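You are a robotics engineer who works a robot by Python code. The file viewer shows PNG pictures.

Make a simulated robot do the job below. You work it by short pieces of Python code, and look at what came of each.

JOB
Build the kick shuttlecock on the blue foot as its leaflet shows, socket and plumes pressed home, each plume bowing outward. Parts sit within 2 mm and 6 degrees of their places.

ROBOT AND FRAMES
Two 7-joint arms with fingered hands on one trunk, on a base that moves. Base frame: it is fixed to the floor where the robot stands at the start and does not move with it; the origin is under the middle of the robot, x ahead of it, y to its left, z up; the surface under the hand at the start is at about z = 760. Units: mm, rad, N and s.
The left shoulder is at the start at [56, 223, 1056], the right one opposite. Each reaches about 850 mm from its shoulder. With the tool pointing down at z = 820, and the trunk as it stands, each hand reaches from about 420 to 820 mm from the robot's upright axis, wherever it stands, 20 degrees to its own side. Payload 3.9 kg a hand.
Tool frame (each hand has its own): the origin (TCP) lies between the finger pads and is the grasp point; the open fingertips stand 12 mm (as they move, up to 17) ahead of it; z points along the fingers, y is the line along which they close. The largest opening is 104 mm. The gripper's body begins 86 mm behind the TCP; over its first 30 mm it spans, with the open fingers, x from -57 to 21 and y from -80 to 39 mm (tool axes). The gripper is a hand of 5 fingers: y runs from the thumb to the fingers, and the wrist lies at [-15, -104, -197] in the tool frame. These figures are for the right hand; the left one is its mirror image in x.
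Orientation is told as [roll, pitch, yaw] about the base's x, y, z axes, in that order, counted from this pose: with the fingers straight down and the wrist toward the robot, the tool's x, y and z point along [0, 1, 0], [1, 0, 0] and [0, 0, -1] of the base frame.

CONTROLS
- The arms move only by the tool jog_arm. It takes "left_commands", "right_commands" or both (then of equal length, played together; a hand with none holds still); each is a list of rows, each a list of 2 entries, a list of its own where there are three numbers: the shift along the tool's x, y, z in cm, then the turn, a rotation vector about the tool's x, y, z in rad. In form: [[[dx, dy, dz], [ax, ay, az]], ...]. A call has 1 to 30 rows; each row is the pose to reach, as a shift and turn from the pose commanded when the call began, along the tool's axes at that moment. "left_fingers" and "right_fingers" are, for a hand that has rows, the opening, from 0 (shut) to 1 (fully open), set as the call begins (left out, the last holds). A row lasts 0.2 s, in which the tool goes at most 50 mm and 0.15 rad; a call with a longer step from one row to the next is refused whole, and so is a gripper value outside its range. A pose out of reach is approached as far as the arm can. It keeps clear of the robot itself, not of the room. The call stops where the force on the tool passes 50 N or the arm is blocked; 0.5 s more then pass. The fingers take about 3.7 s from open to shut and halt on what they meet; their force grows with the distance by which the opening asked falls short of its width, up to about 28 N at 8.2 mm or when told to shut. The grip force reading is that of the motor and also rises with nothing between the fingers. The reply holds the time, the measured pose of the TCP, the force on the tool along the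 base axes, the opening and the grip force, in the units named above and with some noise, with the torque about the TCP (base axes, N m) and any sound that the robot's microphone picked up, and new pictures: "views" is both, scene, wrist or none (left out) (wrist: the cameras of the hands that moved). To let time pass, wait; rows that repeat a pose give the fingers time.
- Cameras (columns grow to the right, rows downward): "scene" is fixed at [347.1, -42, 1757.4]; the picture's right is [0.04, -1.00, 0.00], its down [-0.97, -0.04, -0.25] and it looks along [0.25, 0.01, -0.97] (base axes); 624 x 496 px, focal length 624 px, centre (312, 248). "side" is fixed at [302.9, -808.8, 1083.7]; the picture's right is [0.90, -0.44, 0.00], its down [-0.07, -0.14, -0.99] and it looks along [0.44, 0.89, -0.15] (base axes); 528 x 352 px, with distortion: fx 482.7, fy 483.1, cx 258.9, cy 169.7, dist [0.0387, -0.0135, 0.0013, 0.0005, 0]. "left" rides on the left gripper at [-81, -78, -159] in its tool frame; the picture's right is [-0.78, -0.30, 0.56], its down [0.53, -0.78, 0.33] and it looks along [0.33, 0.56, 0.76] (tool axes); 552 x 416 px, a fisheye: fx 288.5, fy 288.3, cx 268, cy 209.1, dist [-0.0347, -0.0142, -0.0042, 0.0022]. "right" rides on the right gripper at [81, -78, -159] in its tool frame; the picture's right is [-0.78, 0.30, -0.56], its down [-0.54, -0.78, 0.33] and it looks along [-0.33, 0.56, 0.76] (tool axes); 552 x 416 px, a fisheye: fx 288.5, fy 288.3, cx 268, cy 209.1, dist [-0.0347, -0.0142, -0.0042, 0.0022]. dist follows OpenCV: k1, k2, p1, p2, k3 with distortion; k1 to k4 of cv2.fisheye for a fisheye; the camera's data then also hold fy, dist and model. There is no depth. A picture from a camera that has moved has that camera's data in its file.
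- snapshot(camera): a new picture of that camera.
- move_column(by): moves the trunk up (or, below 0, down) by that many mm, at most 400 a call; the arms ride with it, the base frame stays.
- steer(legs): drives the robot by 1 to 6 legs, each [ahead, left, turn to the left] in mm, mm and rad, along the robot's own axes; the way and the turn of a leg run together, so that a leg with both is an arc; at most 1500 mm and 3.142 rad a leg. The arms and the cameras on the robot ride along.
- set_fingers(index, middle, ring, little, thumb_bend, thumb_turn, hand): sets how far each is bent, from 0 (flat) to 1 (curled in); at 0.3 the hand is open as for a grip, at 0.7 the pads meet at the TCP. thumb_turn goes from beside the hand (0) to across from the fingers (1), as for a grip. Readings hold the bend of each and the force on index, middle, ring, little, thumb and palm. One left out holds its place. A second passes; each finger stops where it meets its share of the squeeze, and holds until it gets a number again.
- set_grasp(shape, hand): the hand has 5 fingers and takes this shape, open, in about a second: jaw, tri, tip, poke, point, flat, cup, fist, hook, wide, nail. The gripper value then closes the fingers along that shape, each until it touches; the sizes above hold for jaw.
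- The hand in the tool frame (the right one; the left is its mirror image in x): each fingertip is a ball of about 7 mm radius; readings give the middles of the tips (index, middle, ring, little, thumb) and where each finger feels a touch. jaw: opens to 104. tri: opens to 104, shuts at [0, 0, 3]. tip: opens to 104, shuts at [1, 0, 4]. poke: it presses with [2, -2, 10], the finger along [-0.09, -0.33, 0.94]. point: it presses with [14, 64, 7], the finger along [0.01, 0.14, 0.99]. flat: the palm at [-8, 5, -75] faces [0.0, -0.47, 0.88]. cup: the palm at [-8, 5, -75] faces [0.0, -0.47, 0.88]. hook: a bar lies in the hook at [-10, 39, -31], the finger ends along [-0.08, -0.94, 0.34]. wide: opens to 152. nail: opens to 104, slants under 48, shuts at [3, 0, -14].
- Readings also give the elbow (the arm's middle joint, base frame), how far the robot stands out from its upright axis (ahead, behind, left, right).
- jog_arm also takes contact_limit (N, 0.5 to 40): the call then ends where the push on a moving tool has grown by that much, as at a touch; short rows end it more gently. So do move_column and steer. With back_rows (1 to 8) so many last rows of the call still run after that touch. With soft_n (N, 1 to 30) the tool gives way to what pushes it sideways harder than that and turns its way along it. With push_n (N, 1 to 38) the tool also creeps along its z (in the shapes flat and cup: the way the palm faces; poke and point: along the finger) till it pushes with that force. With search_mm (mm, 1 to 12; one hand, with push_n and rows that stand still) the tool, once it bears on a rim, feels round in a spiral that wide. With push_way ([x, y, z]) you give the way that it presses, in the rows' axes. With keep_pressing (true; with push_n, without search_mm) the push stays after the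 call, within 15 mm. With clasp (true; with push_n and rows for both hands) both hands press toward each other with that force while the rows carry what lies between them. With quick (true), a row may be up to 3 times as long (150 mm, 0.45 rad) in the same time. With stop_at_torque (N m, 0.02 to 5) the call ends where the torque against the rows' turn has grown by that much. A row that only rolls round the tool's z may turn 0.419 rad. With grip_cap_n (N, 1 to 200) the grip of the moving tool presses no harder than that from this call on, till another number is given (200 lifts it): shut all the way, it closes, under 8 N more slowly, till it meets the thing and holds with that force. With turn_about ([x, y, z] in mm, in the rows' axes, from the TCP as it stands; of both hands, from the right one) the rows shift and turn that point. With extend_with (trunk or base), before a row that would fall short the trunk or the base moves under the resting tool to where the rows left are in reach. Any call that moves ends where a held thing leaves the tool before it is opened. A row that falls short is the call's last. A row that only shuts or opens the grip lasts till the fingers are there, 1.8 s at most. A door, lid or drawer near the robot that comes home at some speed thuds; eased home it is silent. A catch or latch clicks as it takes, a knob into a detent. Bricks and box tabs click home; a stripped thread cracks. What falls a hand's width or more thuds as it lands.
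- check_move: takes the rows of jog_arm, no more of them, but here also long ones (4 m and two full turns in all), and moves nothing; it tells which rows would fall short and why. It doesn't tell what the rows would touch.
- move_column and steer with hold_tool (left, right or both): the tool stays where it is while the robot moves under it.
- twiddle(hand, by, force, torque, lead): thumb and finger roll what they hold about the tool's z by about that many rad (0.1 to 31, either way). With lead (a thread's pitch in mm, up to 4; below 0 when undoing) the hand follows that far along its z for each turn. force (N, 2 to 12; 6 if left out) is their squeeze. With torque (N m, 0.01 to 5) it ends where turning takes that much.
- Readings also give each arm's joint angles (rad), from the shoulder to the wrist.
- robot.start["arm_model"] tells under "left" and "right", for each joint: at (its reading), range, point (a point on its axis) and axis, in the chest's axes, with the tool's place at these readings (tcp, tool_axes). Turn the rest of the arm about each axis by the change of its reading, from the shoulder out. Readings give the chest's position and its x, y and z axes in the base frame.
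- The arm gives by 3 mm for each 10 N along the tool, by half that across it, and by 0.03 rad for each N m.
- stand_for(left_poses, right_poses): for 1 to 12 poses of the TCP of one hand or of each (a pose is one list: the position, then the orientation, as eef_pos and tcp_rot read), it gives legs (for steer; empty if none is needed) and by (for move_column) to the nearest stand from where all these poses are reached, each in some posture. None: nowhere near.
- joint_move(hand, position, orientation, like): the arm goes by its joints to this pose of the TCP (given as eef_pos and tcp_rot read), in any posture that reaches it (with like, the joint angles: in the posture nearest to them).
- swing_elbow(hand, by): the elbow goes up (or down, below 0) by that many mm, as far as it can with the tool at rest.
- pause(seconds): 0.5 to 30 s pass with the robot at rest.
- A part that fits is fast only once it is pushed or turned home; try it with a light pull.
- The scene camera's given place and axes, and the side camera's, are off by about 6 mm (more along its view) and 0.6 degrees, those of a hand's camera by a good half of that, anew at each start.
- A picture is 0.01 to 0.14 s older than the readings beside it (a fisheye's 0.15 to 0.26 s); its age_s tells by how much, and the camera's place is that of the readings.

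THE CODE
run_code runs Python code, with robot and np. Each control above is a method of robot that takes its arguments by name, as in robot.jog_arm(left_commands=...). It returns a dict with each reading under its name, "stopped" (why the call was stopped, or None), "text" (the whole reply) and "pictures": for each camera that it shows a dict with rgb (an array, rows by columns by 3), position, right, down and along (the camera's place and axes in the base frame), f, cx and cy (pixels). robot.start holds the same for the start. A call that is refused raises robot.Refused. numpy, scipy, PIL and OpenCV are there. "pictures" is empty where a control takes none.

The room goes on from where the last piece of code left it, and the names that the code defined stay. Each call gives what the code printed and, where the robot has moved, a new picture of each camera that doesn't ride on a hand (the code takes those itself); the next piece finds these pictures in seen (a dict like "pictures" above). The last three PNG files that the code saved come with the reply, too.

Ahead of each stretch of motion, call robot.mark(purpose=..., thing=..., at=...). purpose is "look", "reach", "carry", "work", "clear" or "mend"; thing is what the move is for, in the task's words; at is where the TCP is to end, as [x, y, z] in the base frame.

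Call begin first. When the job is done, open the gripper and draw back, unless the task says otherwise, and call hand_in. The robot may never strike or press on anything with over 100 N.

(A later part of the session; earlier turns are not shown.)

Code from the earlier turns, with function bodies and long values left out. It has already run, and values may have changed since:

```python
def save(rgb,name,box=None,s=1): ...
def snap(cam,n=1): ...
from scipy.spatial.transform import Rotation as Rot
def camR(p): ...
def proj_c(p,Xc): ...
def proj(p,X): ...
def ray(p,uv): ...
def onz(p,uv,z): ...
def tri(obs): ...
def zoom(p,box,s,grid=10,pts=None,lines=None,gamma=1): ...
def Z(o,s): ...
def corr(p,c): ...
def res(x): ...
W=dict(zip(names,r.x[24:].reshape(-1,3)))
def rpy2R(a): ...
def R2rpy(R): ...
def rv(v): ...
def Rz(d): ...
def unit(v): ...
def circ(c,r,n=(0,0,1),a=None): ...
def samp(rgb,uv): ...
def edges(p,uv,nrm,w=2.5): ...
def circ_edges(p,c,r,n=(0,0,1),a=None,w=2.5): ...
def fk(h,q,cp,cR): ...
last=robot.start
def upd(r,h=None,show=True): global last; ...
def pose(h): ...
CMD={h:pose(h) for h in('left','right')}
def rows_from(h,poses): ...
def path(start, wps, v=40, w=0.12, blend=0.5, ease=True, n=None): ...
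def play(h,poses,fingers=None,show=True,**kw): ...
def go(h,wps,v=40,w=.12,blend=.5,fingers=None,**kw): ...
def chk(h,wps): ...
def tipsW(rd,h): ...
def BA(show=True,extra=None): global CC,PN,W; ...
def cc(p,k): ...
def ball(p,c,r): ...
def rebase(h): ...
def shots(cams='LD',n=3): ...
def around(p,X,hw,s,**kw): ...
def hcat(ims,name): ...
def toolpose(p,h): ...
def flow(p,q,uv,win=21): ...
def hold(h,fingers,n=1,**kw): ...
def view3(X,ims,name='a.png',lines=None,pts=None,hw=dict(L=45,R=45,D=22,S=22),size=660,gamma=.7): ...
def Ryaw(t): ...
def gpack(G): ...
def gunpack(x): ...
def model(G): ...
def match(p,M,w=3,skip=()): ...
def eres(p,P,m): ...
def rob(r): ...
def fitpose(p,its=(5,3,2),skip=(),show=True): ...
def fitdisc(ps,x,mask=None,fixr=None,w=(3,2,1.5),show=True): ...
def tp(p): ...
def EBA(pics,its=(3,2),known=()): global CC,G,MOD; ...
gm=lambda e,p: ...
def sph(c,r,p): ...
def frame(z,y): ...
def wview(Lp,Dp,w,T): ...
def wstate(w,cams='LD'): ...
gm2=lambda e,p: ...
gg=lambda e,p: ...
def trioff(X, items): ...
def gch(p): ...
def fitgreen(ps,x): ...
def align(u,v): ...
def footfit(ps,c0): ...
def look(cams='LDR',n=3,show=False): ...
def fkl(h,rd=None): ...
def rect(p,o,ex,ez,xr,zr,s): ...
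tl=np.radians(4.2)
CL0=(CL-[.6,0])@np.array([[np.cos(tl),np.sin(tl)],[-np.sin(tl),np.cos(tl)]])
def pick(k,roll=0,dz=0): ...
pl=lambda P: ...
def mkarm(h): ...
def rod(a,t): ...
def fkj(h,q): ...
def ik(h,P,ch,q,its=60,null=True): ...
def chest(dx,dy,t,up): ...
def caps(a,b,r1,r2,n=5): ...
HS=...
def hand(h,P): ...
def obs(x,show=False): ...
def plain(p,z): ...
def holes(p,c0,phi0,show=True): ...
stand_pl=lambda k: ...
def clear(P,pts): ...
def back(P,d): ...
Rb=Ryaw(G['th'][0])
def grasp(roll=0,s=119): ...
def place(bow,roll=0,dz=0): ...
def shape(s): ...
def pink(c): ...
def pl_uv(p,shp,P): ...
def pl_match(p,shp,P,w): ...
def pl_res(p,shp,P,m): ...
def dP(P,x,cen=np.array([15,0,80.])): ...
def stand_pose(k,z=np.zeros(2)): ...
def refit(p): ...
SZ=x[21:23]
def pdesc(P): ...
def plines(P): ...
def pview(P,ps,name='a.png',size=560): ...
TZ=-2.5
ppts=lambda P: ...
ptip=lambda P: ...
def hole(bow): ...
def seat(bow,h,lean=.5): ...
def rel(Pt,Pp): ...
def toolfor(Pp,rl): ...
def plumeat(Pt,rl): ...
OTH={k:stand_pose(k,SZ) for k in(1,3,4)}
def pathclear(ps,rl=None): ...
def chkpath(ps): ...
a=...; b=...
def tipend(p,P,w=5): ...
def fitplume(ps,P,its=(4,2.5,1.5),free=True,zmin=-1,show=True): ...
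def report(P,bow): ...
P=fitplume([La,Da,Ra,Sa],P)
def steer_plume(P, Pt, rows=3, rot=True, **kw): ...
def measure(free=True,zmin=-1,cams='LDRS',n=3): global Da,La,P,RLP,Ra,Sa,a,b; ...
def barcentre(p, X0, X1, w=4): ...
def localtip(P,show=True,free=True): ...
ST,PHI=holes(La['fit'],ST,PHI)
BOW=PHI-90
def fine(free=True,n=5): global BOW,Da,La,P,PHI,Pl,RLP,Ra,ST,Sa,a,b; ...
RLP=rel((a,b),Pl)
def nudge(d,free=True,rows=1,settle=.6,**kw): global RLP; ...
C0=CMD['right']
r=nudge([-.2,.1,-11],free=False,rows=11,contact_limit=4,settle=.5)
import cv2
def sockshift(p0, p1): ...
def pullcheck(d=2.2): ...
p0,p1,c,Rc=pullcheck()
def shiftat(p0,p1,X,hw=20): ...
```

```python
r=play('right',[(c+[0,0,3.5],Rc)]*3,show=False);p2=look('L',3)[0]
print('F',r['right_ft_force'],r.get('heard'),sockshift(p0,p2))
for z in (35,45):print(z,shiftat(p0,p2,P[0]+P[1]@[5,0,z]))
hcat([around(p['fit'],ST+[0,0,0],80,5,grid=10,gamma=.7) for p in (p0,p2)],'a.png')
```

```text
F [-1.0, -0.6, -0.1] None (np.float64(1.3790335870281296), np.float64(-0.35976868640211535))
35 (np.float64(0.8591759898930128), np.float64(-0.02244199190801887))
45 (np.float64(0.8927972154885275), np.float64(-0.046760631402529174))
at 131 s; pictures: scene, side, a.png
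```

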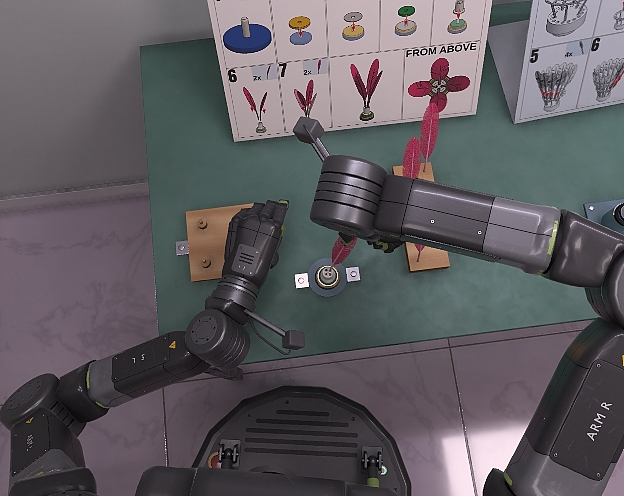

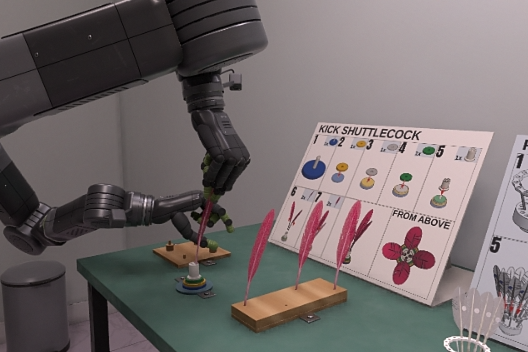

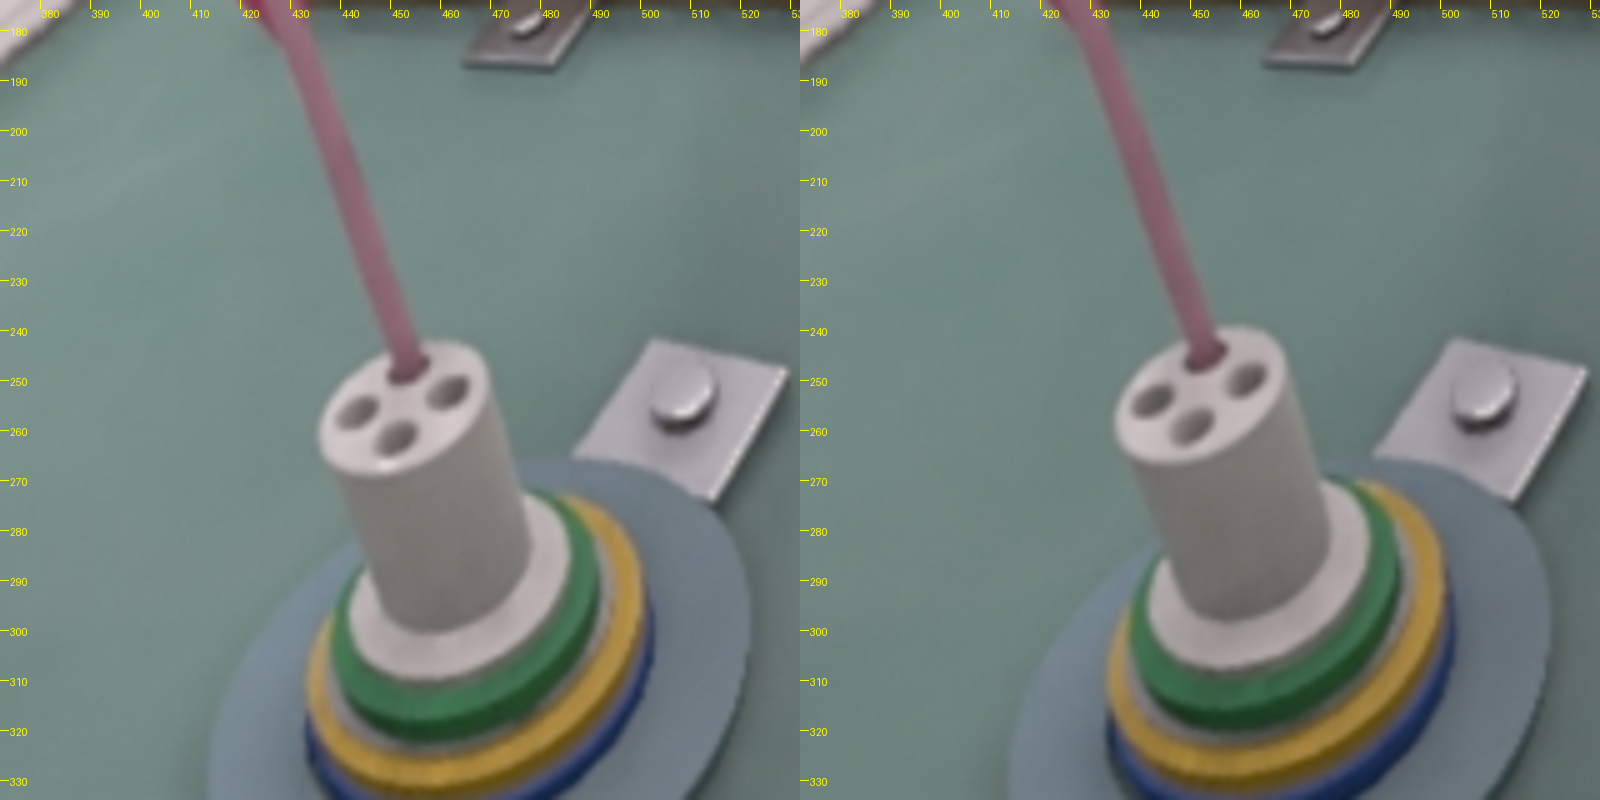

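```python
RLP1=RLP
print('pinch point in plume frame',RLP[1].T@(np.array([.5,-2.7,3.3])-RLP[0]))
print('tool axes in plume frame\n',RLP[1].T)
print('nominal',grasp()[0]+grasp()[1]@[.5,0,3.3],'\n',grasp()[1])
dR=RLP[1].T@grasp()[1].T;print(np.degrees(Rot.from_matrix(dR).as_rotvec()))
ps=look('LDRS',3)
for k in (1,3,4):
    Pk=fitplume(ps,stand_pose(k,SZ),free=False,zmin=14);print(k,Pk[0]+Pk[1]@[np.interp(119,CL0[:,1],CL0[:,0])+.7,0,119],pick(k)[0]+pick(k)[1]@[.5,0,3.3])
print(tp(ps[2])[0],CMD['right'][0],pose('right')[0],R2rpy(tp(ps[2])[1]),R2rpy(CMD['right'][1]))
```

```text
pinch point in plume frame [ 30.31  -1.28 130.26]
tool axes in plume frame
 [[ 0.19  0.91 -0.37]
 [ 0.98 -0.19  0.04]
 [-0.04 -0.37 -0.93]]
nominal [ 34.5   0.  119. ] 
 [[ 0.    0.92 -0.39]
 [ 1.    0.    0.  ]
 [ 0.   -0.39 -0.92]]
[ -2.19  -0.95 -11.14]
plume fit [('L', 15, 67, 0.3), ('D', 15, 68, 0.4), ('R', 2, 13, 0.5), ('S', 15, 7, 0.3)] [-0.65  0.92  1.12] [-0.99 -0.78 -0.53]
1 [ 627.71 -182.09  883.06] [ 626.39 -183.85  894.84]
plume fit [('L', 14, 29, 0.3), ('D', 15, 62, 0.3), ('R', 13, 52, 0.2), ('S', 0, 42, 0.2)] [-0.91  0.41  0.96] [-0.52 -0.87 -0.3 ]
3 [ 726.28 -165.69  882.98] [ 725.24 -166.69  894.89]
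plume fit [('L', 8, 2, 0.2), ('D', 14, 62, 0.3), ('R', 3, 38, 0.2), ('S', 15, 54, 0.2)] [-1.04  0.62  0.65] [-0.59 -1.04 -0.5 ]
4 [ 781.42 -192.74  882.61] [ 780.62 -193.91  894.77]
[579.04 -78.28 923.95] [581.3 -78.9 924.4] [579.6 -79.4 924.5] [-0.04  0.39 -1.03] [-0.04  0.39 -1.02]
at 131 s; pictures: none, as the robot has not moved
```

```python
def pick2(k):
    p,R=pick(k);q=p+R@[.5,0,3.3];R2=Rb@rv([0,tl,0])@RLP1[1].T;return q-R2@[.5,0,3.3],R2
CMD['right']=(tp(ps[2])[0],CMD['right'][1])
c,Rc=CMD['right'];c=c+[0,0,-3.0]
SEAT={2:seat(BOW,-13.8)};OTH[2]=SEAT[2]
wps=[back((c,Rc),58),back(pick2(1),82),back(pick2(1),36)]
pp=path((c,Rc),wps,[22,40,22],.12,.5)
sv=CMD['right'];CMD['right']=pp[2];pathclear(pp[3:-2]);CMD['right']=sv
ok=chkpath(pp)
if ok:
    robot.mark(purpose='work',thing='plume',at=[float(x) for x in c])
    r=play('right',[(c+[0,0,1.5],Rc),(c,Rc)],show=False);print(r['right_ft_force'])
    robot.mark(purpose='clear',thing='plume',at=[float(x) for x in wps[0][0]])
    r=hold('right',.18,1,show=False);print(r['right_grip_width'],r['right_fingertips'],r['right_ft_force'],r['clock'],r.get('heard'),r['stopped'])
```

```text
rows 10 min hand-plumes, hand-left, plume-plumes, plume-left, lowest [ 12.45 120.23] at [0 0]
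every row is in reach
[-0.2, -1.4, 0.7]
20.1 [[0.2, 17.5, 3.6], [-9.3, -3.4, -50.2], [-24.5, -7.0, -55.8], [-37.2, -6.9, -61.5], [-0.4, -18.0, 2.7]] [0.4, 0.3, 0.7] 133.6 None None
at 134 s; pictures: scene, side
```

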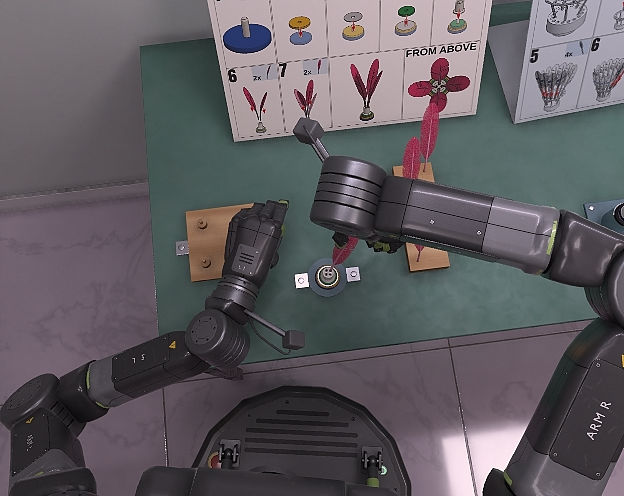

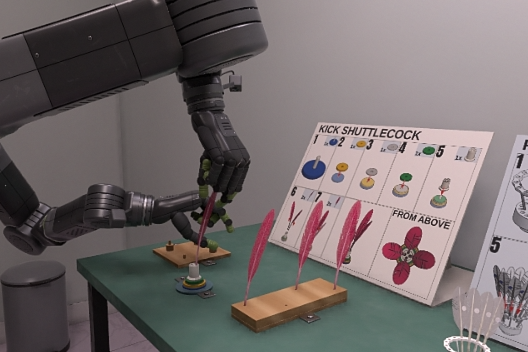

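```python
robot.mark(purpose='reach',thing='plume',at=[float(x) for x in pick2(1)[0]])
r=play('right',pp+[pp[-1]],show=False);print(r['stopped'],r.get('heard'),r['right_joint angles'])
ps=look('LDRS',3);La,Da,Ra,Sa=ps
print(tp(Ra)[0],CMD['right'][0],pose('right')[0],R2rpy(tp(Ra)[1]),R2rpy(CMD['right'][1]))
ST,PHI=holes(La['fit'],ST,PHI)
P2=fitplume(ps,seat(PHI-90,-13.8),free=False,zmin=15);report(P2,PHI-90);SEAT[2]=OTH[2]=P2
pview(P2,[La,Da,Sa],'a.png')
P1=fitplume(ps,stand_pose(1,SZ),free=False,zmin=14);pview(P1,[La,Da,Ra],'b.png')
```

```text
None None [2.047, 0.688, -1.714, 1.658, -1.513, 1.543, -2.161]
[ 644.32 -184.48  931.93] [ 643.62 -182.91  930.16] [ 643.2 -184.2  931.9] [-0.06  0.45 -0.05] [-0.06  0.45 -0.04]
holes [553.66 -48.33] 42.1706856866996 [4.62 2.17] 80 0.5544490501975123
plume fit [('L', 14, 36, 0.8), ('D', 3, 29, 0.2), ('R', 8, 15, 0.2), ('S', 12, 65, 0.4)] [ 0.51 -0.89  0.18] [-0.24  0.3  -1.44]
tip-hole (radial,tangential,up) [  0.58  -0.19 -13.54] lean [0.8  0.23] twist -1.4
plume fit [('L', 15, 67, 0.4), ('D', 14, 68, 0.4), ('R', 0, 47, 0.4), ('S', 15, 62, 0.3)] [-0.5   0.62  1.2 ] [-0.46 -0.66  0.1 ]
at 137 s; pictures: scene, side, a.png, b.png
```

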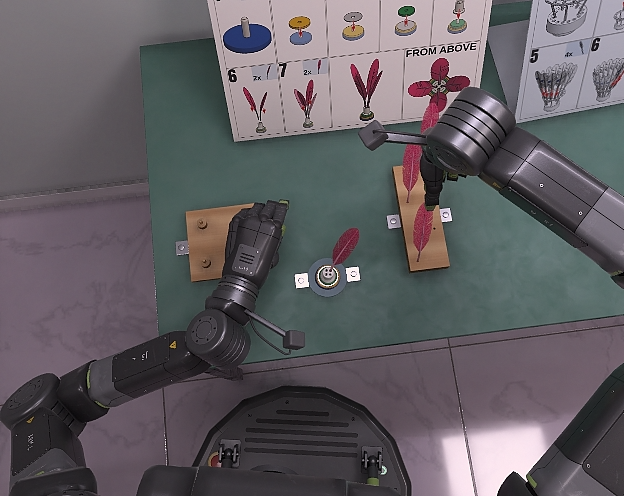

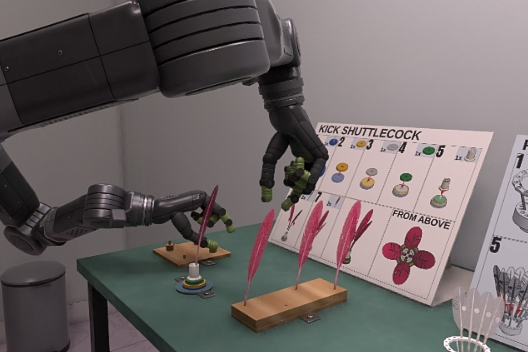

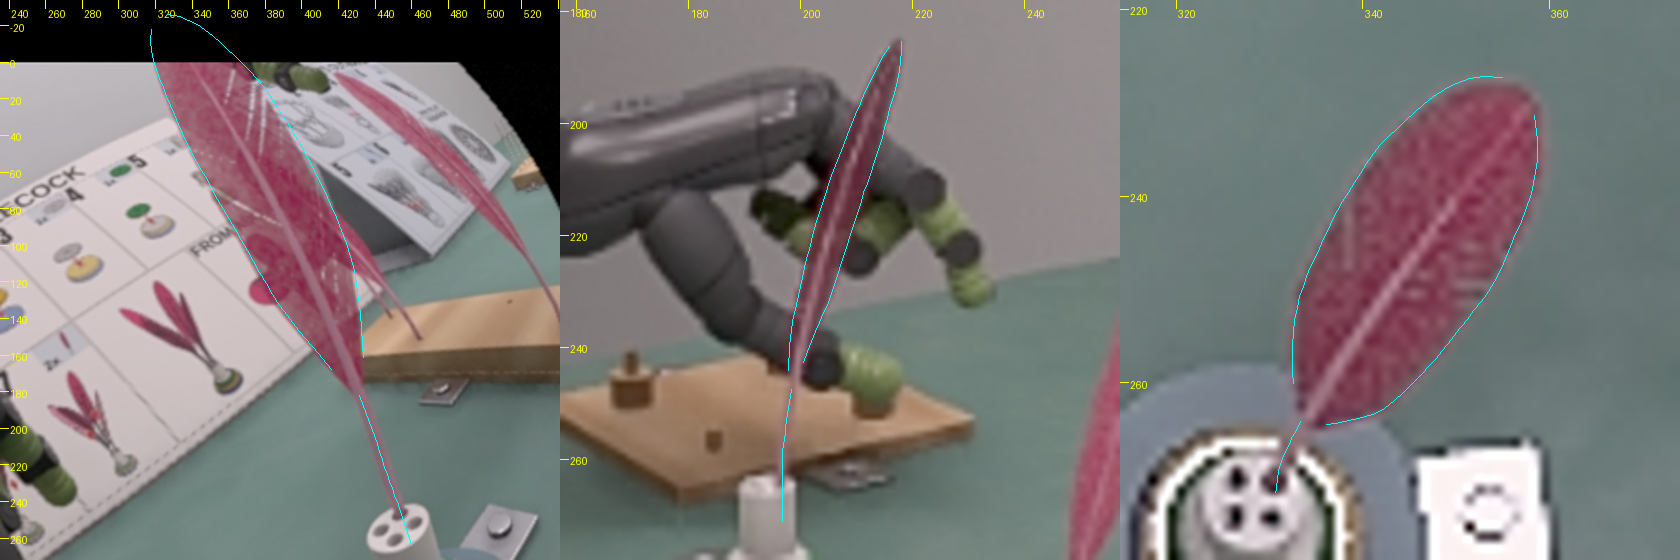

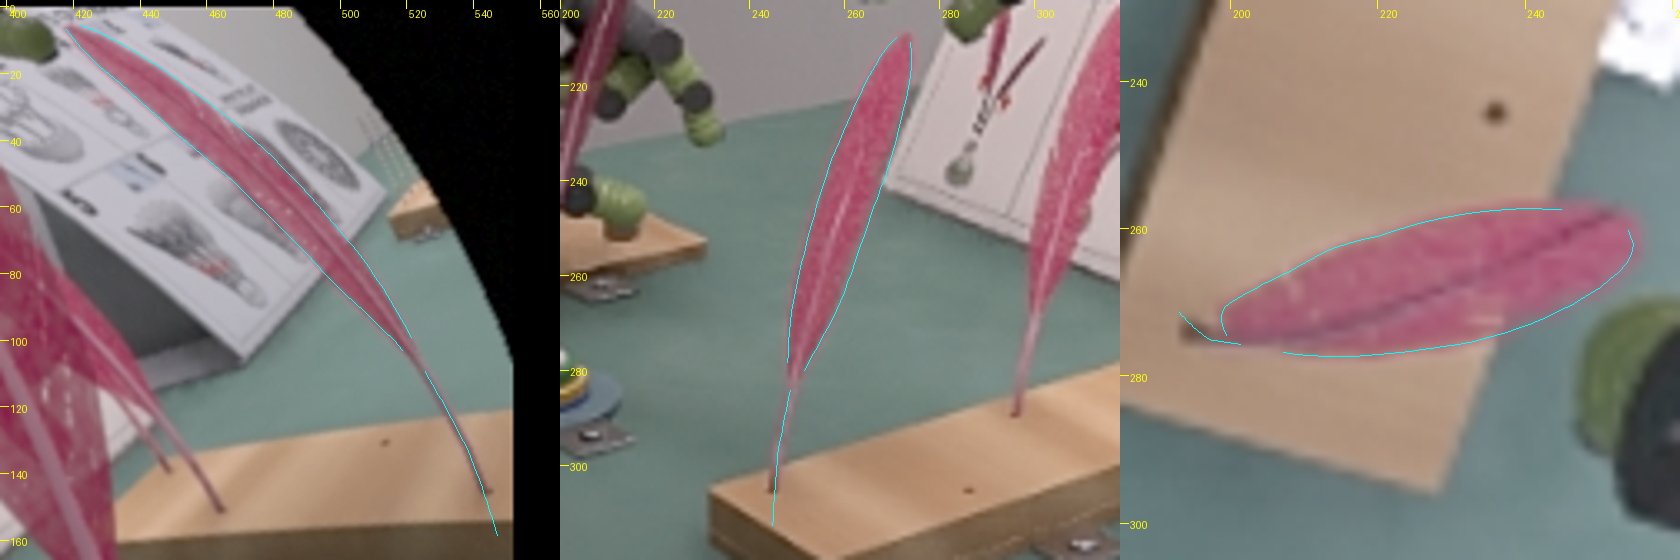

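```python
def take(k,Pk):
    global RLP,La,Da,Ra,Sa,P,a,b
    CMD['right']=(tp(Ra)[0],CMD['right'][1])
    p,R=pick2(k);Pn=stand_pose(k,SZ);q=np.array([33,0,131.])
    p=p+(Pk[0]+Pk[1]@q)-(Pn[0]+Pn[1]@q)
    robot.mark(purpose='reach',thing='plume',at=[float(x) for x in p])
    pp=path(CMD['right'],[(p,R)],14,.12,.4)
    r=play('right',pp,show=False);print(r['stopped'],r['right_ft_force'],r['right_finger forces'])
    r=hold('right',0,4,show=False,grip_cap_n=7);print(r['stopped'],r['clock'],r['right_ft_force'],r['right_finger forces'],r['right_fingertips'],r.get('right_touch'))
    return r
r=take(1,P1)
ps=look('LDRS',3);La,Da,Ra,Sa=ps;a,b=tp(Ra)
P=fitplume(ps,P1,free=False,zmin=14);pview(P,[La,Da,Ra],'b.png');rl=rel((a,b),P)
print(rl[0],RLP1[0],np.degrees(Rot.from_matrix(RLP1[1].T@rl[1]).as_rotvec()))
```

```text
None [0.2, 0.0, 0.0] [0.0, 0.0, 0.0, 0.0, 0.1, 0.0]
None 140.3 [1.2, -0.5, -0.1] [6.1, 0.1, 0.1, 0.1, 6.0, 0.0] [[0.5, 3.5, 3.8], [-8.0, -4.8, -53.9], [-24.7, -5.7, -62.4], [-35.5, -7.2, -67.9], [0.4, -7.7, 2.5]] [[0.9, -2.3, 3.9], None, None, None, [1.6, -2.8, 2.3]]
plume fit [('L', 15, 59, 0.3), ('D', 14, 62, 0.6), ('R', 0, 37, 0.3), ('S', 15, 53, 0.3)] [-2.19  1.02  1.92] [-1.33 -1.54 -1.8 ]
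[ -2.95  19.34 134.9 ] [  0.63  17.96 135.44] [-1.72 -0.45 -1.16]
at 140 s; pictures: scene, side, b.png
```

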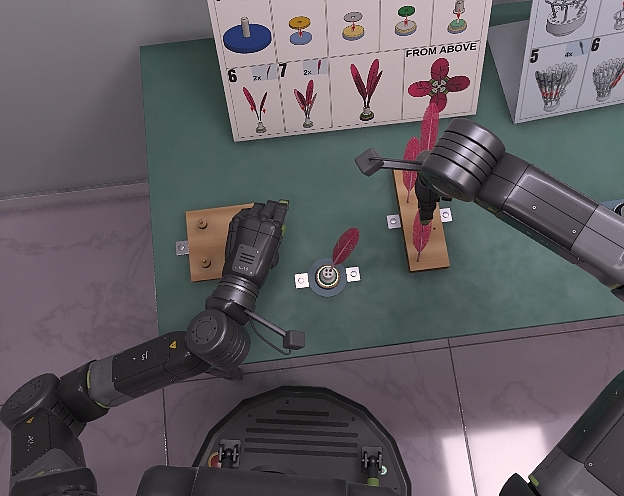

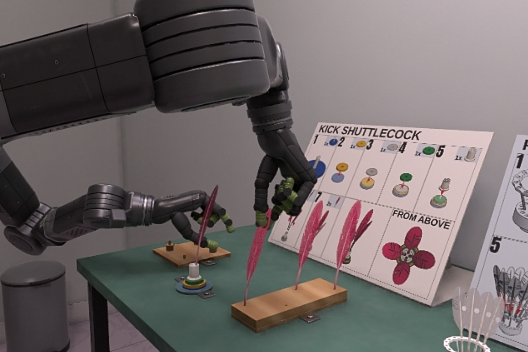

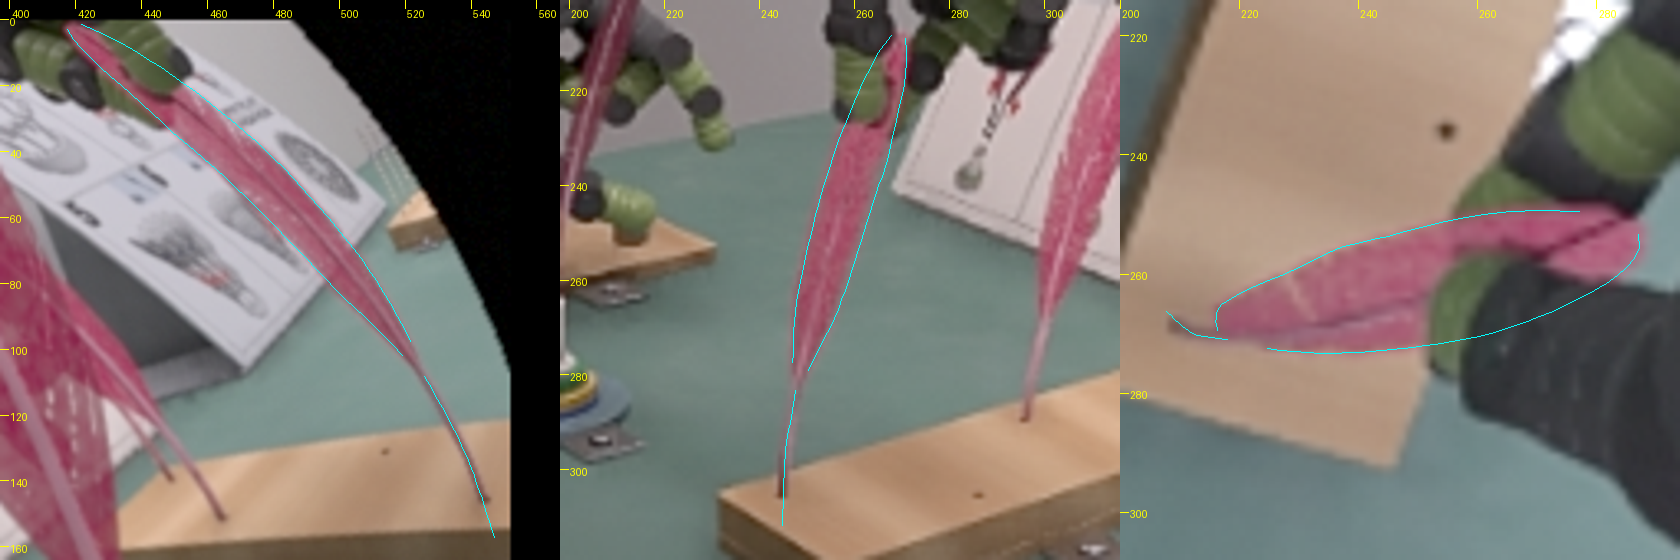

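```python
RLP=rl;OTH.pop(1,None);BOW=PHI+90
def pq(X,bow,lean=.5):
    R=Rz(bow)@rv([0,np.radians(lean),0]);return np.array(X,float)-TZ*R[:,2],R
def ring(r,az,h,bow): return toolfor(pq(ST+Rz(az)@[r,0,h],bow),RLP)
CMD['right']=(a,CMD['right'][1]);c,Rc=CMD['right']
wps=[(c+[0,0,26],Rc),(c+[-3,5,48],Rc),ring(95,-92,12,-60),ring(52,-125,11,-120),ring(34,-180,10,-180),ring(16,BOW-360,7,BOW-360),ring(5.5,BOW-360,5,BOW-360)]
pp=path(CMD['right'],wps,[11,22,35,35,35,35,8],.14,.5)
pathclear(pp,RLP);ok=chkpath(pp);print(HS.round())
```

```text
rows 37 min hand-plumes, hand-left, plume-plumes, plume-left, lowest [ 54.03  40.58  10.96  40.19 767.29] at [ 0 30 36 28  0]
right hand would fall short: row 23, 24, 25, 26, 27, 28, 29, 30 (row 23: joint 6, 7 at its end (1 is at the shoulder); short by 3.0 mm and 1.518 rad; another posture of the arm reaches the last pose; with extend_with the robot looks for a place from which the rows are in reach)
[[   1.    7.    4.    7.]
 [   1.   10.    1.    7.]
 [   2.   12.   -2.    7.]
 [   2.   15.   -6.    7.]
 [   2.   18.   -9.    7.]
 [   2.   18.   -9.    7.]
 [   2.   20.  -15.    7.]
 [   3.   22.  -22.    8.]
 [   4.   23.  -28.    8.]
 [   4.   25.  -34.    8.]
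 [   4.   25.  -34.    8.]
 [   6.   22.  -45.    9.]
 [   8.   20.  -56.   10.]
 [  10.   18.  -67.   11.]
 [  12.   15.  -78.   12.]
 [   0.   -8.    3.    8.]
 [   0.  -11.   -2.    9.]
 [   0.  -14.   -7.    9.]
 [   0.  -17.  -12.   10.]
 [   0.  -20.  -17.   10.]
 [   0.  -20.  -17.   10.]
 [   0.  -23.  -26.   10.]
 [   0.  -26.  -34.   11.]
 [   0.  -30.  -43.   12.]
 [   0.  -33.  -52.   12.]
 [   0.  -33.  -52.   12.]
 [   0.  -35.  -63.   14.]
 [   0.  -36.  -74.   16.]
 [   0.  -38.  -84.   18.]
 [   0.  -40.  -95.   20.]
 [  -9.   -4.  -52.    8.]
 [  -9.    0.  -44.    8.]
 [  -9.    5.  -37.    8.]
 [  -9.    5.  -37.    8.]
 [  -9.   14.  -37.    8.]
 [  -9.   23.  -36.    8.]
 [  -9.   32.  -36.    8.]
 [  -9.   32.  -36.    8.]
 [  -9.   27.  -51.    9.]
 [  -9.   23.  -65.   11.]
 [  -9.   18.  -80.   12.]
 [ -26.   -4.  -59.    8.]
 [ -26.    0.  -52.    8.]
 [ -26.    5.  -44.    8.]
 [ -26.    5.  -44.    8.]
 [ -26.   14.  -44.    8.]
 [ -26.   23.  -43.    8.]
 [ -26.   32.  -43.    8.]
 [ -26.   32.  -43.    8.]
 [ -26.   27.  -55.    9.]
 [ -26.   23.  -68.   11.]
 [ -26.   18.  -80.   12.]
 [ -42.   -4.  -68.    8.]
 [ -42.    0.  -60.    8.]
 [ -42.    5.  -53.    8.]
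 [ -42.    5.  -53.    8.]
 [ -42.   14.  -53.    8.]
 [ -42.   23.  -52.    8.]
 [ -42.   32.  -52.    8.]
 [ -42.   32.  -52.    8.]
 [ -42.   27.  -61.    9.]
 [ -42.   23.  -71.   11.]
 [ -42.   18.  -80.   12.]
 [   8.   12.  -85.   15.]
 [   6.   -2.  -95.   17.]
 [   3.  -16. -105.   20.]
 [   1.  -31. -115.   22.]
 [  -1.  -45. -125.   24.]
 [ -18.   12.  -85.   15.]
 [ -18.   -2.  -95.   17.]
 [ -17.  -16. -105.   20.]
 [ -17.  -31. -115.   22.]
 [ -17.  -45. -125.   24.]
 [ -42.   12.  -85.   15.]
 [ -39.   -2.  -95.   17.]
 [ -37.  -16. -105.   20.]
 [ -34.  -31. -115.   22.]
 [ -31.  -45. -125.   24.]
 [ -15.  -50. -129.   32.]
 [ -15.  -72. -157.   36.]
 [ -15.  -94. -185.   41.]
 [ -15. -115. -213.   46.]
 [ -15. -137. -241.   50.]
 [  81.  -78. -159.   24.]
 [  63.  -84. -166.   22.]
 [  46.  -89. -172.   19.]
 [  28.  -94. -178.   16.]
 [  10. -100. -185.   14.]]
at 140 s; pictures: scene, side
```

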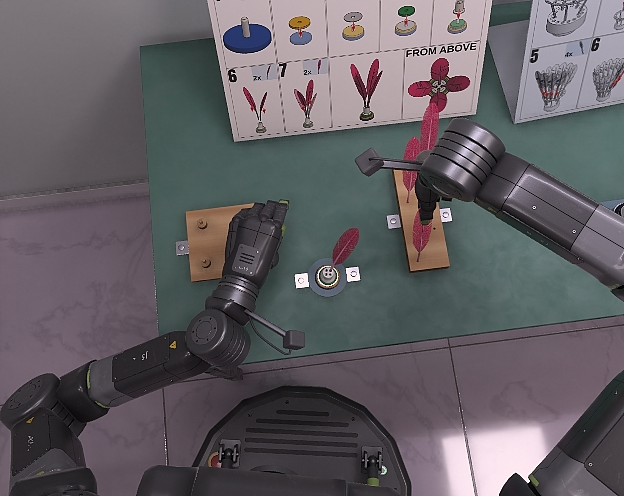

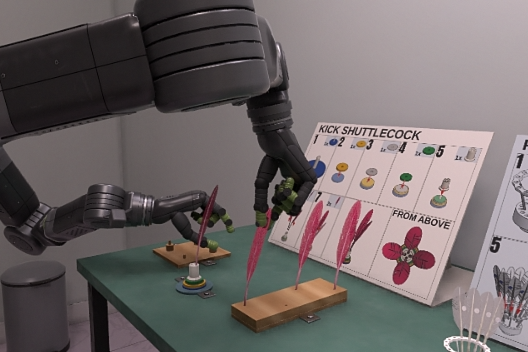

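```python
print(np.array([r_[1] for r_ in rows_from('right',pp)])[22:32])
_rows_from=rows_from
def rows_from(h,poses):
    rows=_rows_from(h,poses);prev=np.zeros(3);out=[]
    for s,w in rows:
        w=np.array(w,float);n=np.linalg.norm(w)
        if n>1e-6:
            w2=w*(n-2*np.pi)/n
            if np.linalg.norm(w2-prev)<np.linalg.norm(w-prev):w=w2
        prev=w;out.append([s,[float(x) for x in w]])
    return out
ok=chkpath(pp)
```

```text
[[ 0.06  1.07  2.3 ]
 [ 0.06  1.12  2.43]
 [ 0.07  1.18  2.55]
 [ 0.08  1.23  2.68]
 [ 0.09  1.28  2.8 ]
 [-0.1  -1.27 -2.79]
 [-0.1  -1.21 -2.66]
 [-0.1  -1.15 -2.54]
 [-0.1  -1.09 -2.41]
 [-0.1  -1.03 -2.29]]
every row is in reach
at 140 s; pictures: scene, side
```

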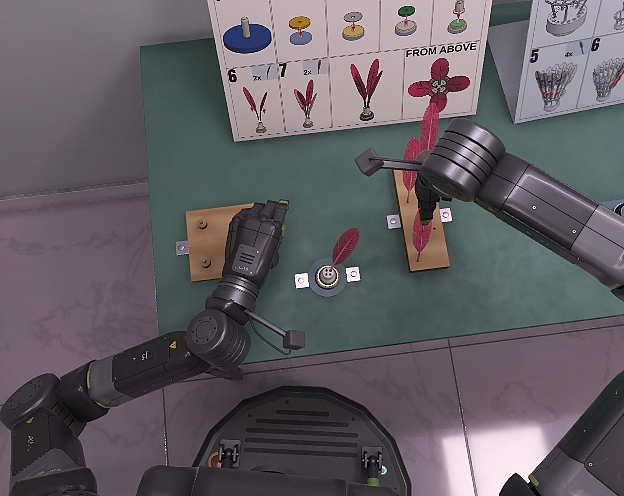

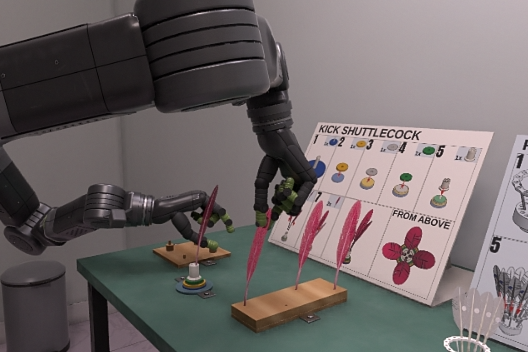

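```python
robot.mark(purpose='carry',thing='plume',at=[float(x) for x in toolfor(seat(BOW,-14),RLP)[0]])
pp=path(CMD['right'],[(c+[0,0,24],Rc),(c+[-3,3,48],Rz(-10)@Rc)],[11,22],.14,.4)
r=play('right',pp,show=False);print(r['stopped'],r['right_ft_force'],r['right_finger forces'],r.get('heard'))
ps=look('DS',3);P0=plumeat(CMD['right'],RLP);P=fitplume(ps,P0,free=False,zmin=-1);print(ptip(P),ptip(P0));pview(P,ps,'b.png')
wps=[ring(95,-92,12,-60),ring(52,-125,11,-120),ring(34,-180,10,-180),ring(11,BOW-360,6,BOW-360)]
pp=path(CMD['right'],wps,35,.145,.5);pathclear(pp,RLP);ok=chkpath(pp)
if ok and not r['stopped'] and np.linalg.norm(ptip(P)-ptip(P0))<4 and len(pp)<=30:
    r=play('right',pp,show=False);print(r['stopped'],r['right_ft_force'],r['right_finger forces'],r.get('heard'),r['right_joint angles'])
    r2=robot.pause(seconds=.5);upd(r2,'right',False)
    measure()
```

```text
None [-0.6, -0.6, -0.1] [6.0, 0.0, 0.1, 0.0, 6.0, 0.0] None
plume fit [('D', 21, 33, 0.3), ('S', 19, 52, 0.3)] [-1.94 -0.46 -1.66] [-2.66  3.31 -8.31]
[ 572.81 -182.69  814.4 ] [ 579.54 -181.09  814.67]
rows 30 min hand-plumes, hand-left, plume-plumes, plume-left, lowest [ 57.4   41.18  16.53  39.76 807.55] at [12 25 29 22 29]
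every row is in reach
at 142 s; pictures: scene, side, b.png
```

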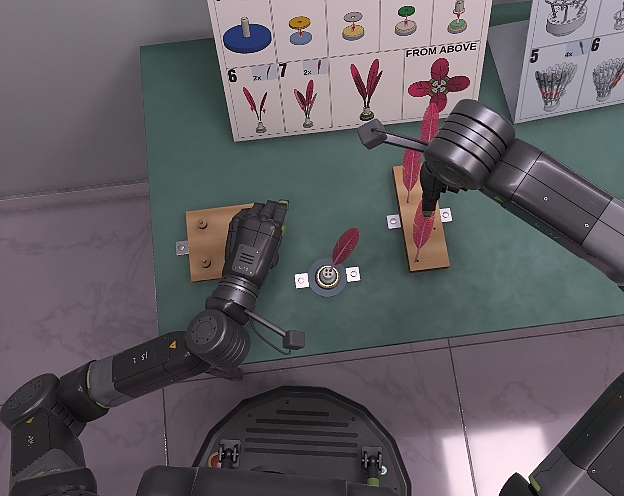

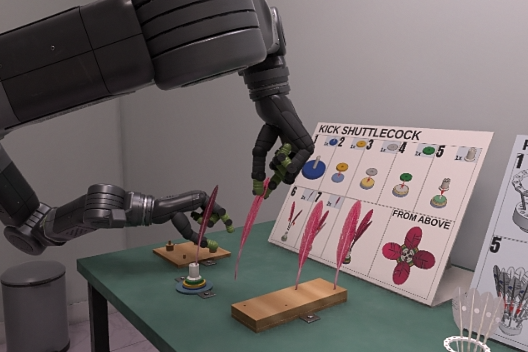

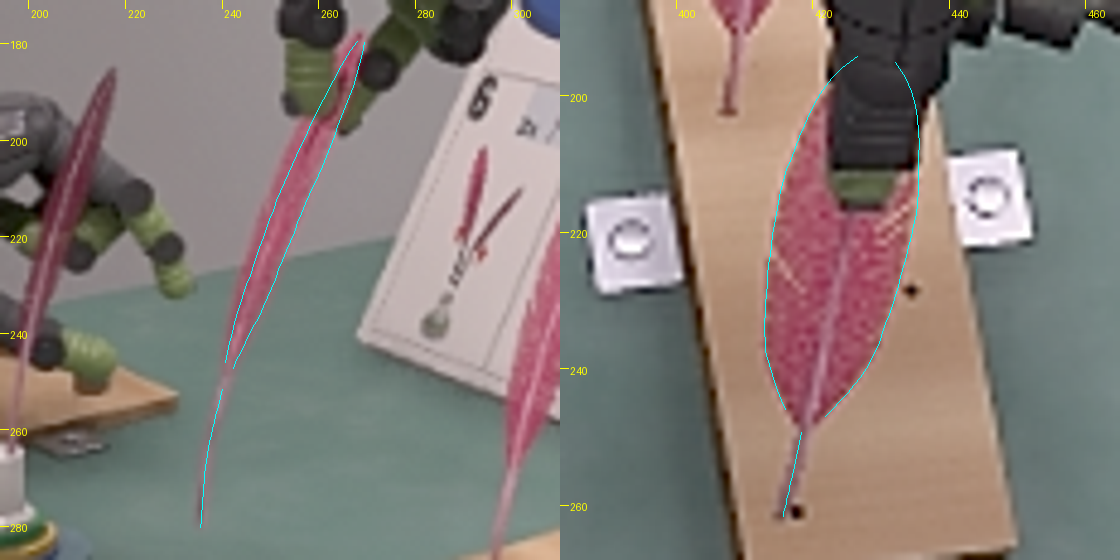

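```python
ps=look('LDRS',3);La,Da,Ra,Sa=ps;a,b=tp(Ra);print(a,CMD['right'][0],pose('right')[0],R2rpy(b),R2rpy(CMD['right'][1]),last['right_fingertips'])
P=fitplume(ps,P,free=False,zmin=-1);P=fitplume(ps,P,free=False,zmin=-1);pview(P,[La,Da,Ra],'b.png');rl=rel((a,b),P)
print(rl[0],RLP[0],RLP1[0],np.degrees(Rot.from_matrix(RLP1[1].T@rl[1]).as_rotvec()))
```

```text
[ 623.91 -179.89  944.6 ] [ 622.44 -179.74  946.59] [ 623.  -179.3  947. ] [-0.06  0.45 -0.21] [-0.06  0.45 -0.22] [[0.5, 3.5, 3.8], [-8.1, -3.0, -58.4], [-25.0, -4.8, -66.8], [-37.1, -6.5, -70.4], [0.4, -7.7, 2.5]]
plume fit [('L', 21, 27, 0.4), ('D', 21, 33, 0.6), ('R', 0, 48, 0.7), ('S', 18, 53, 0.7)] [0.47 0.38 0.91] [ 2.12 -0.23  6.62]
plume fit [('L', 21, 27, 0.3), ('D', 21, 33, 0.6), ('R', 0, 48, 0.8), ('S', 18, 53, 0.7)] [0.03 0.01 0.05] [0.02 0.01 0.14]
[ -3.9   11.63 135.84] [ -2.95  19.34 134.9 ] [  0.63  17.96 135.44] [-2.    2.72 -3.36]
at 142 s; pictures: b.png
```

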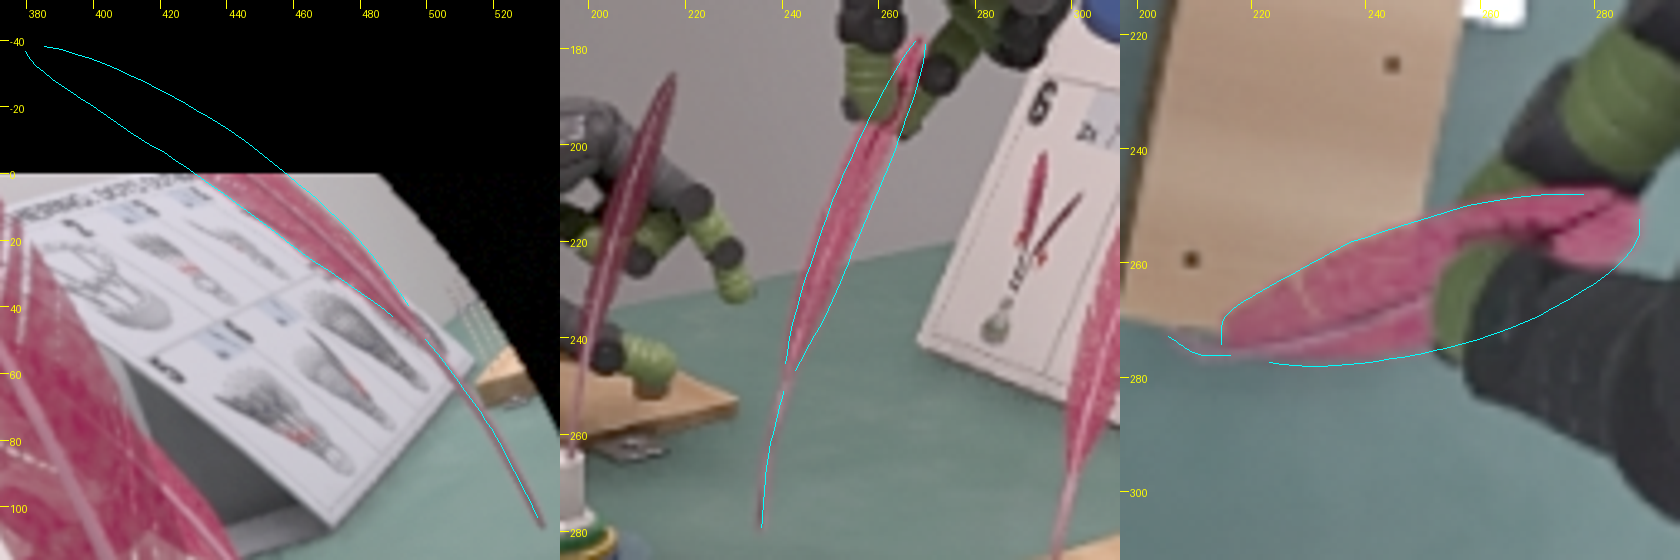

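```python
RLP=rel(((a+CMD['right'][0])/2,b),P)
wps=[ring(95,-92,12,-60),ring(52,-125,11,-120),ring(34,-180,10,-180),ring(11,BOW-360,6,BOW-360)]
pp=path(CMD['right'],wps,35,.145,.5);pathclear(pp,RLP);ok=chkpath(pp)
if ok and len(pp)<=30:
    r=play('right',pp,show=False);print(r['stopped'],r['right_ft_force'],r['right_finger forces'],r.get('heard'),r['right_joint angles'])
    r2=robot.pause(seconds=.5);upd(r2,'right',False)
    measure()
```

```text
rows 30 min hand-plumes, hand-left, plume-plumes, plume-left, lowest [ 57.14  43.39  16.53  39.73 807.55] at [12 25 29 22 29]
every row is in reach
None [-0.3, 0.0, -0.2] [6.4, 0.0, 0.0, 0.0, 6.4, 0.1] None [2.414, 0.257, -2.059, 1.778, -0.668, 1.054, 2.1]
by hand: tip-hole (radial,tangential,up) [ 6.37 -3.55  5.25] lean [0.53 0.44] twist -0.3
plume fit [('L', 21, 3, 0.7), ('D', 13, 59, 0.5), ('R', 1, 47, 0.6), ('S', 0, 23, 1.3)] [1.15 0.56 0.48] [-0.01  1.19  1.68]
tip-hole (radial,tangential,up) [ 4.32 -5.24  6.08] lean [1.71 0.45] twist 1.4
at 149 s; pictures: scene, side, a.png, b.png
```

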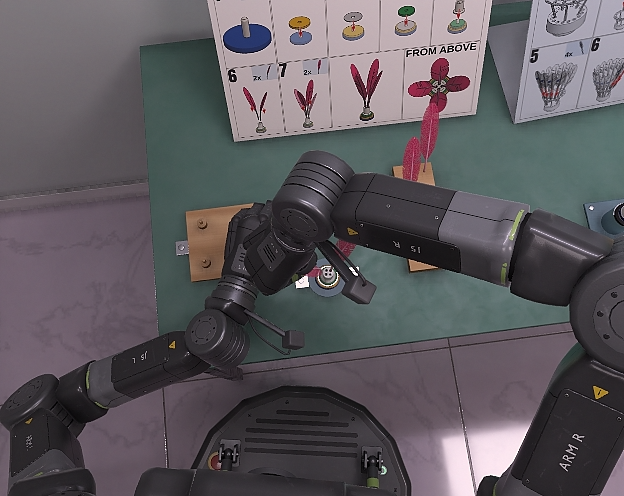

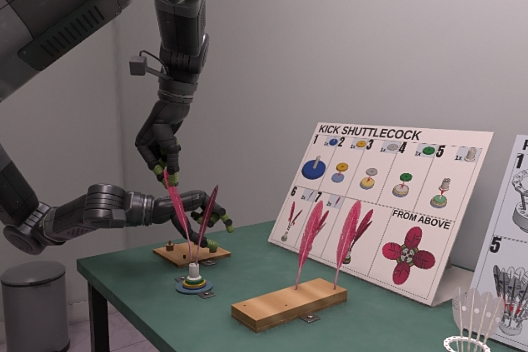

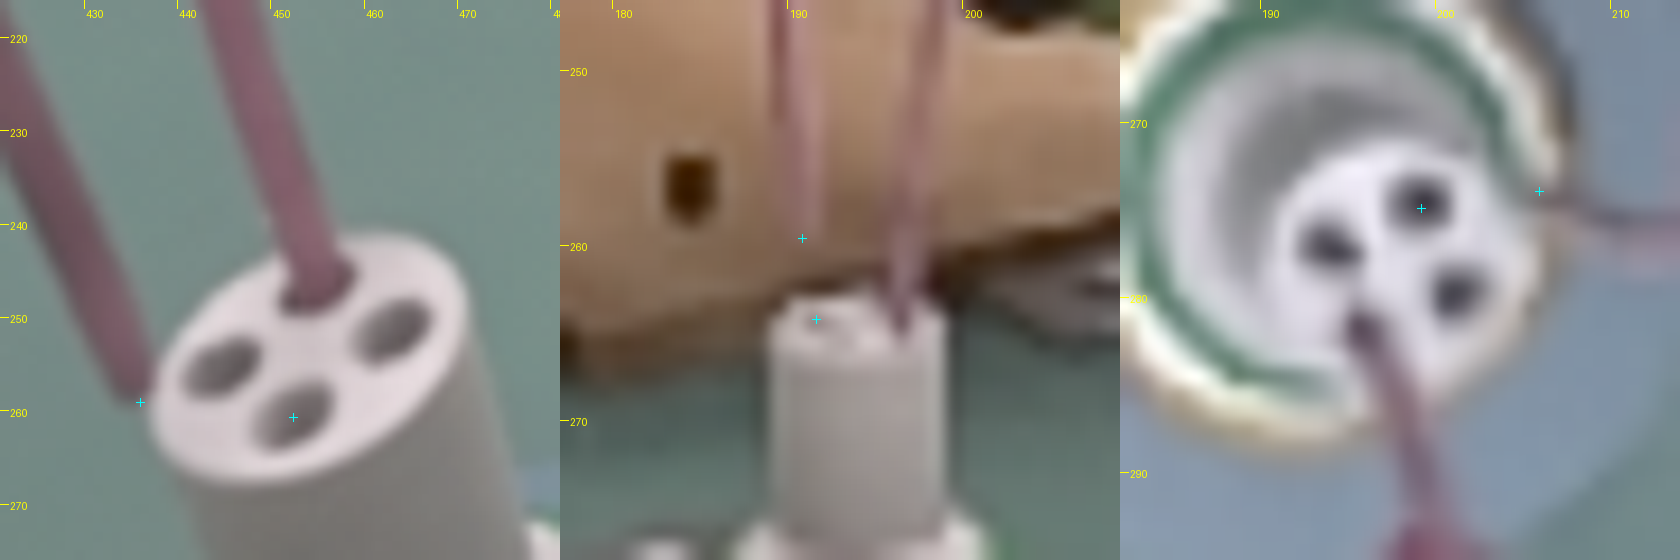

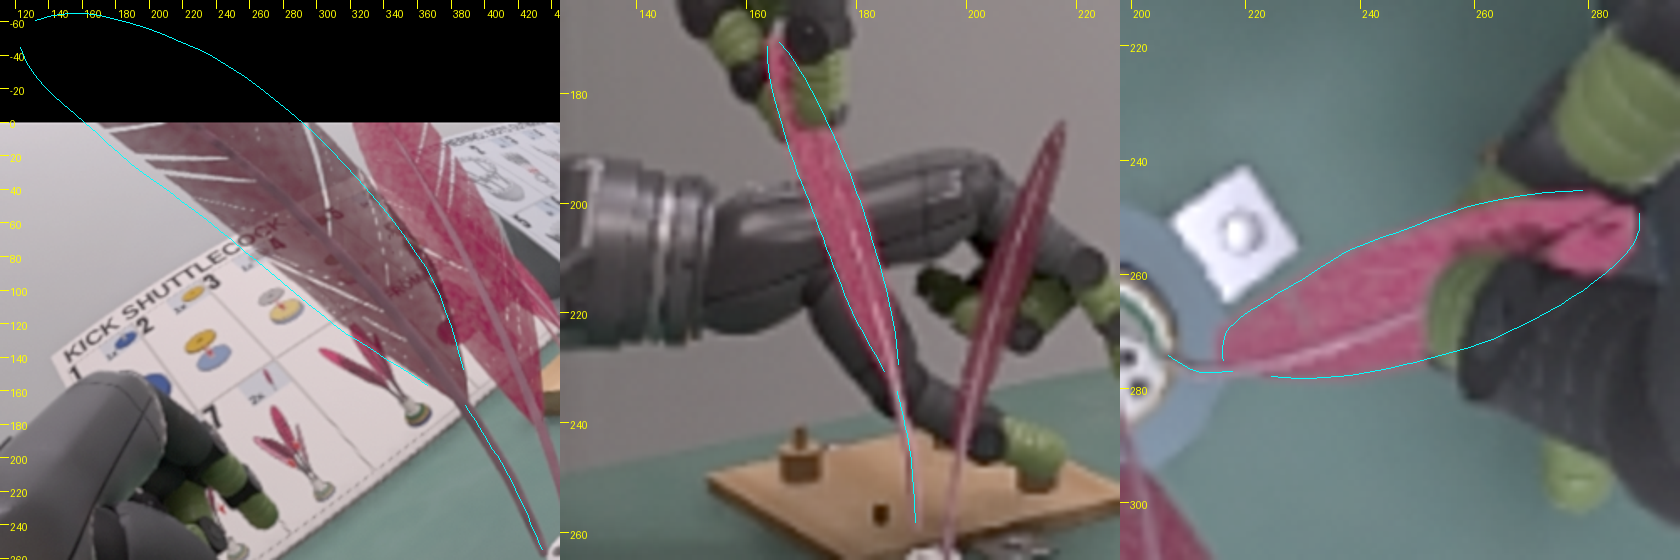

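```python
RLP=rel((a,b),P);fine()
ST,PHI=holes(La['fit'],ST,PHI);BOW=PHI+90
def bias():
    Ps=seat(PHI-90,-13.6,.8);Ps=(Ps[0]-Rz(PHI-90)@[.19,0,0],Ps[1]);o=[]
    Pq=localtip(Ps,show=False,free=False);return Pq[0]-Ps[0]
print('bias',bias(),bias()@Rz(BOW));Pl=localtip(P)
```

```text
by hand: tip-hole (radial,tangential,up) [ 4.31 -5.22  6.05] lean [1.72 0.46] twist 1.4
fit:     tip-hole (radial,tangential,up) [ 4.35 -5.24  5.98] lean [1.71 0.47] twist 1.3
local: tip-hole [ 3.96 -5.26  6.03] contrast [np.float64(35.7), np.float64(7.1)] 10.6
holes [553.74 -48.39] 42.55019534715901 [4.63 2.16] 80 0.4784214756749054
bias [ 1.27 -0.99  0.  ] [-1.59 -0.27  0.  ]
local: tip-hole [ 4.03 -5.3   6.03] contrast [np.float64(35.7), np.float64(7.1)] 10.6
at 149 s; pictures: a.png, b.png
```

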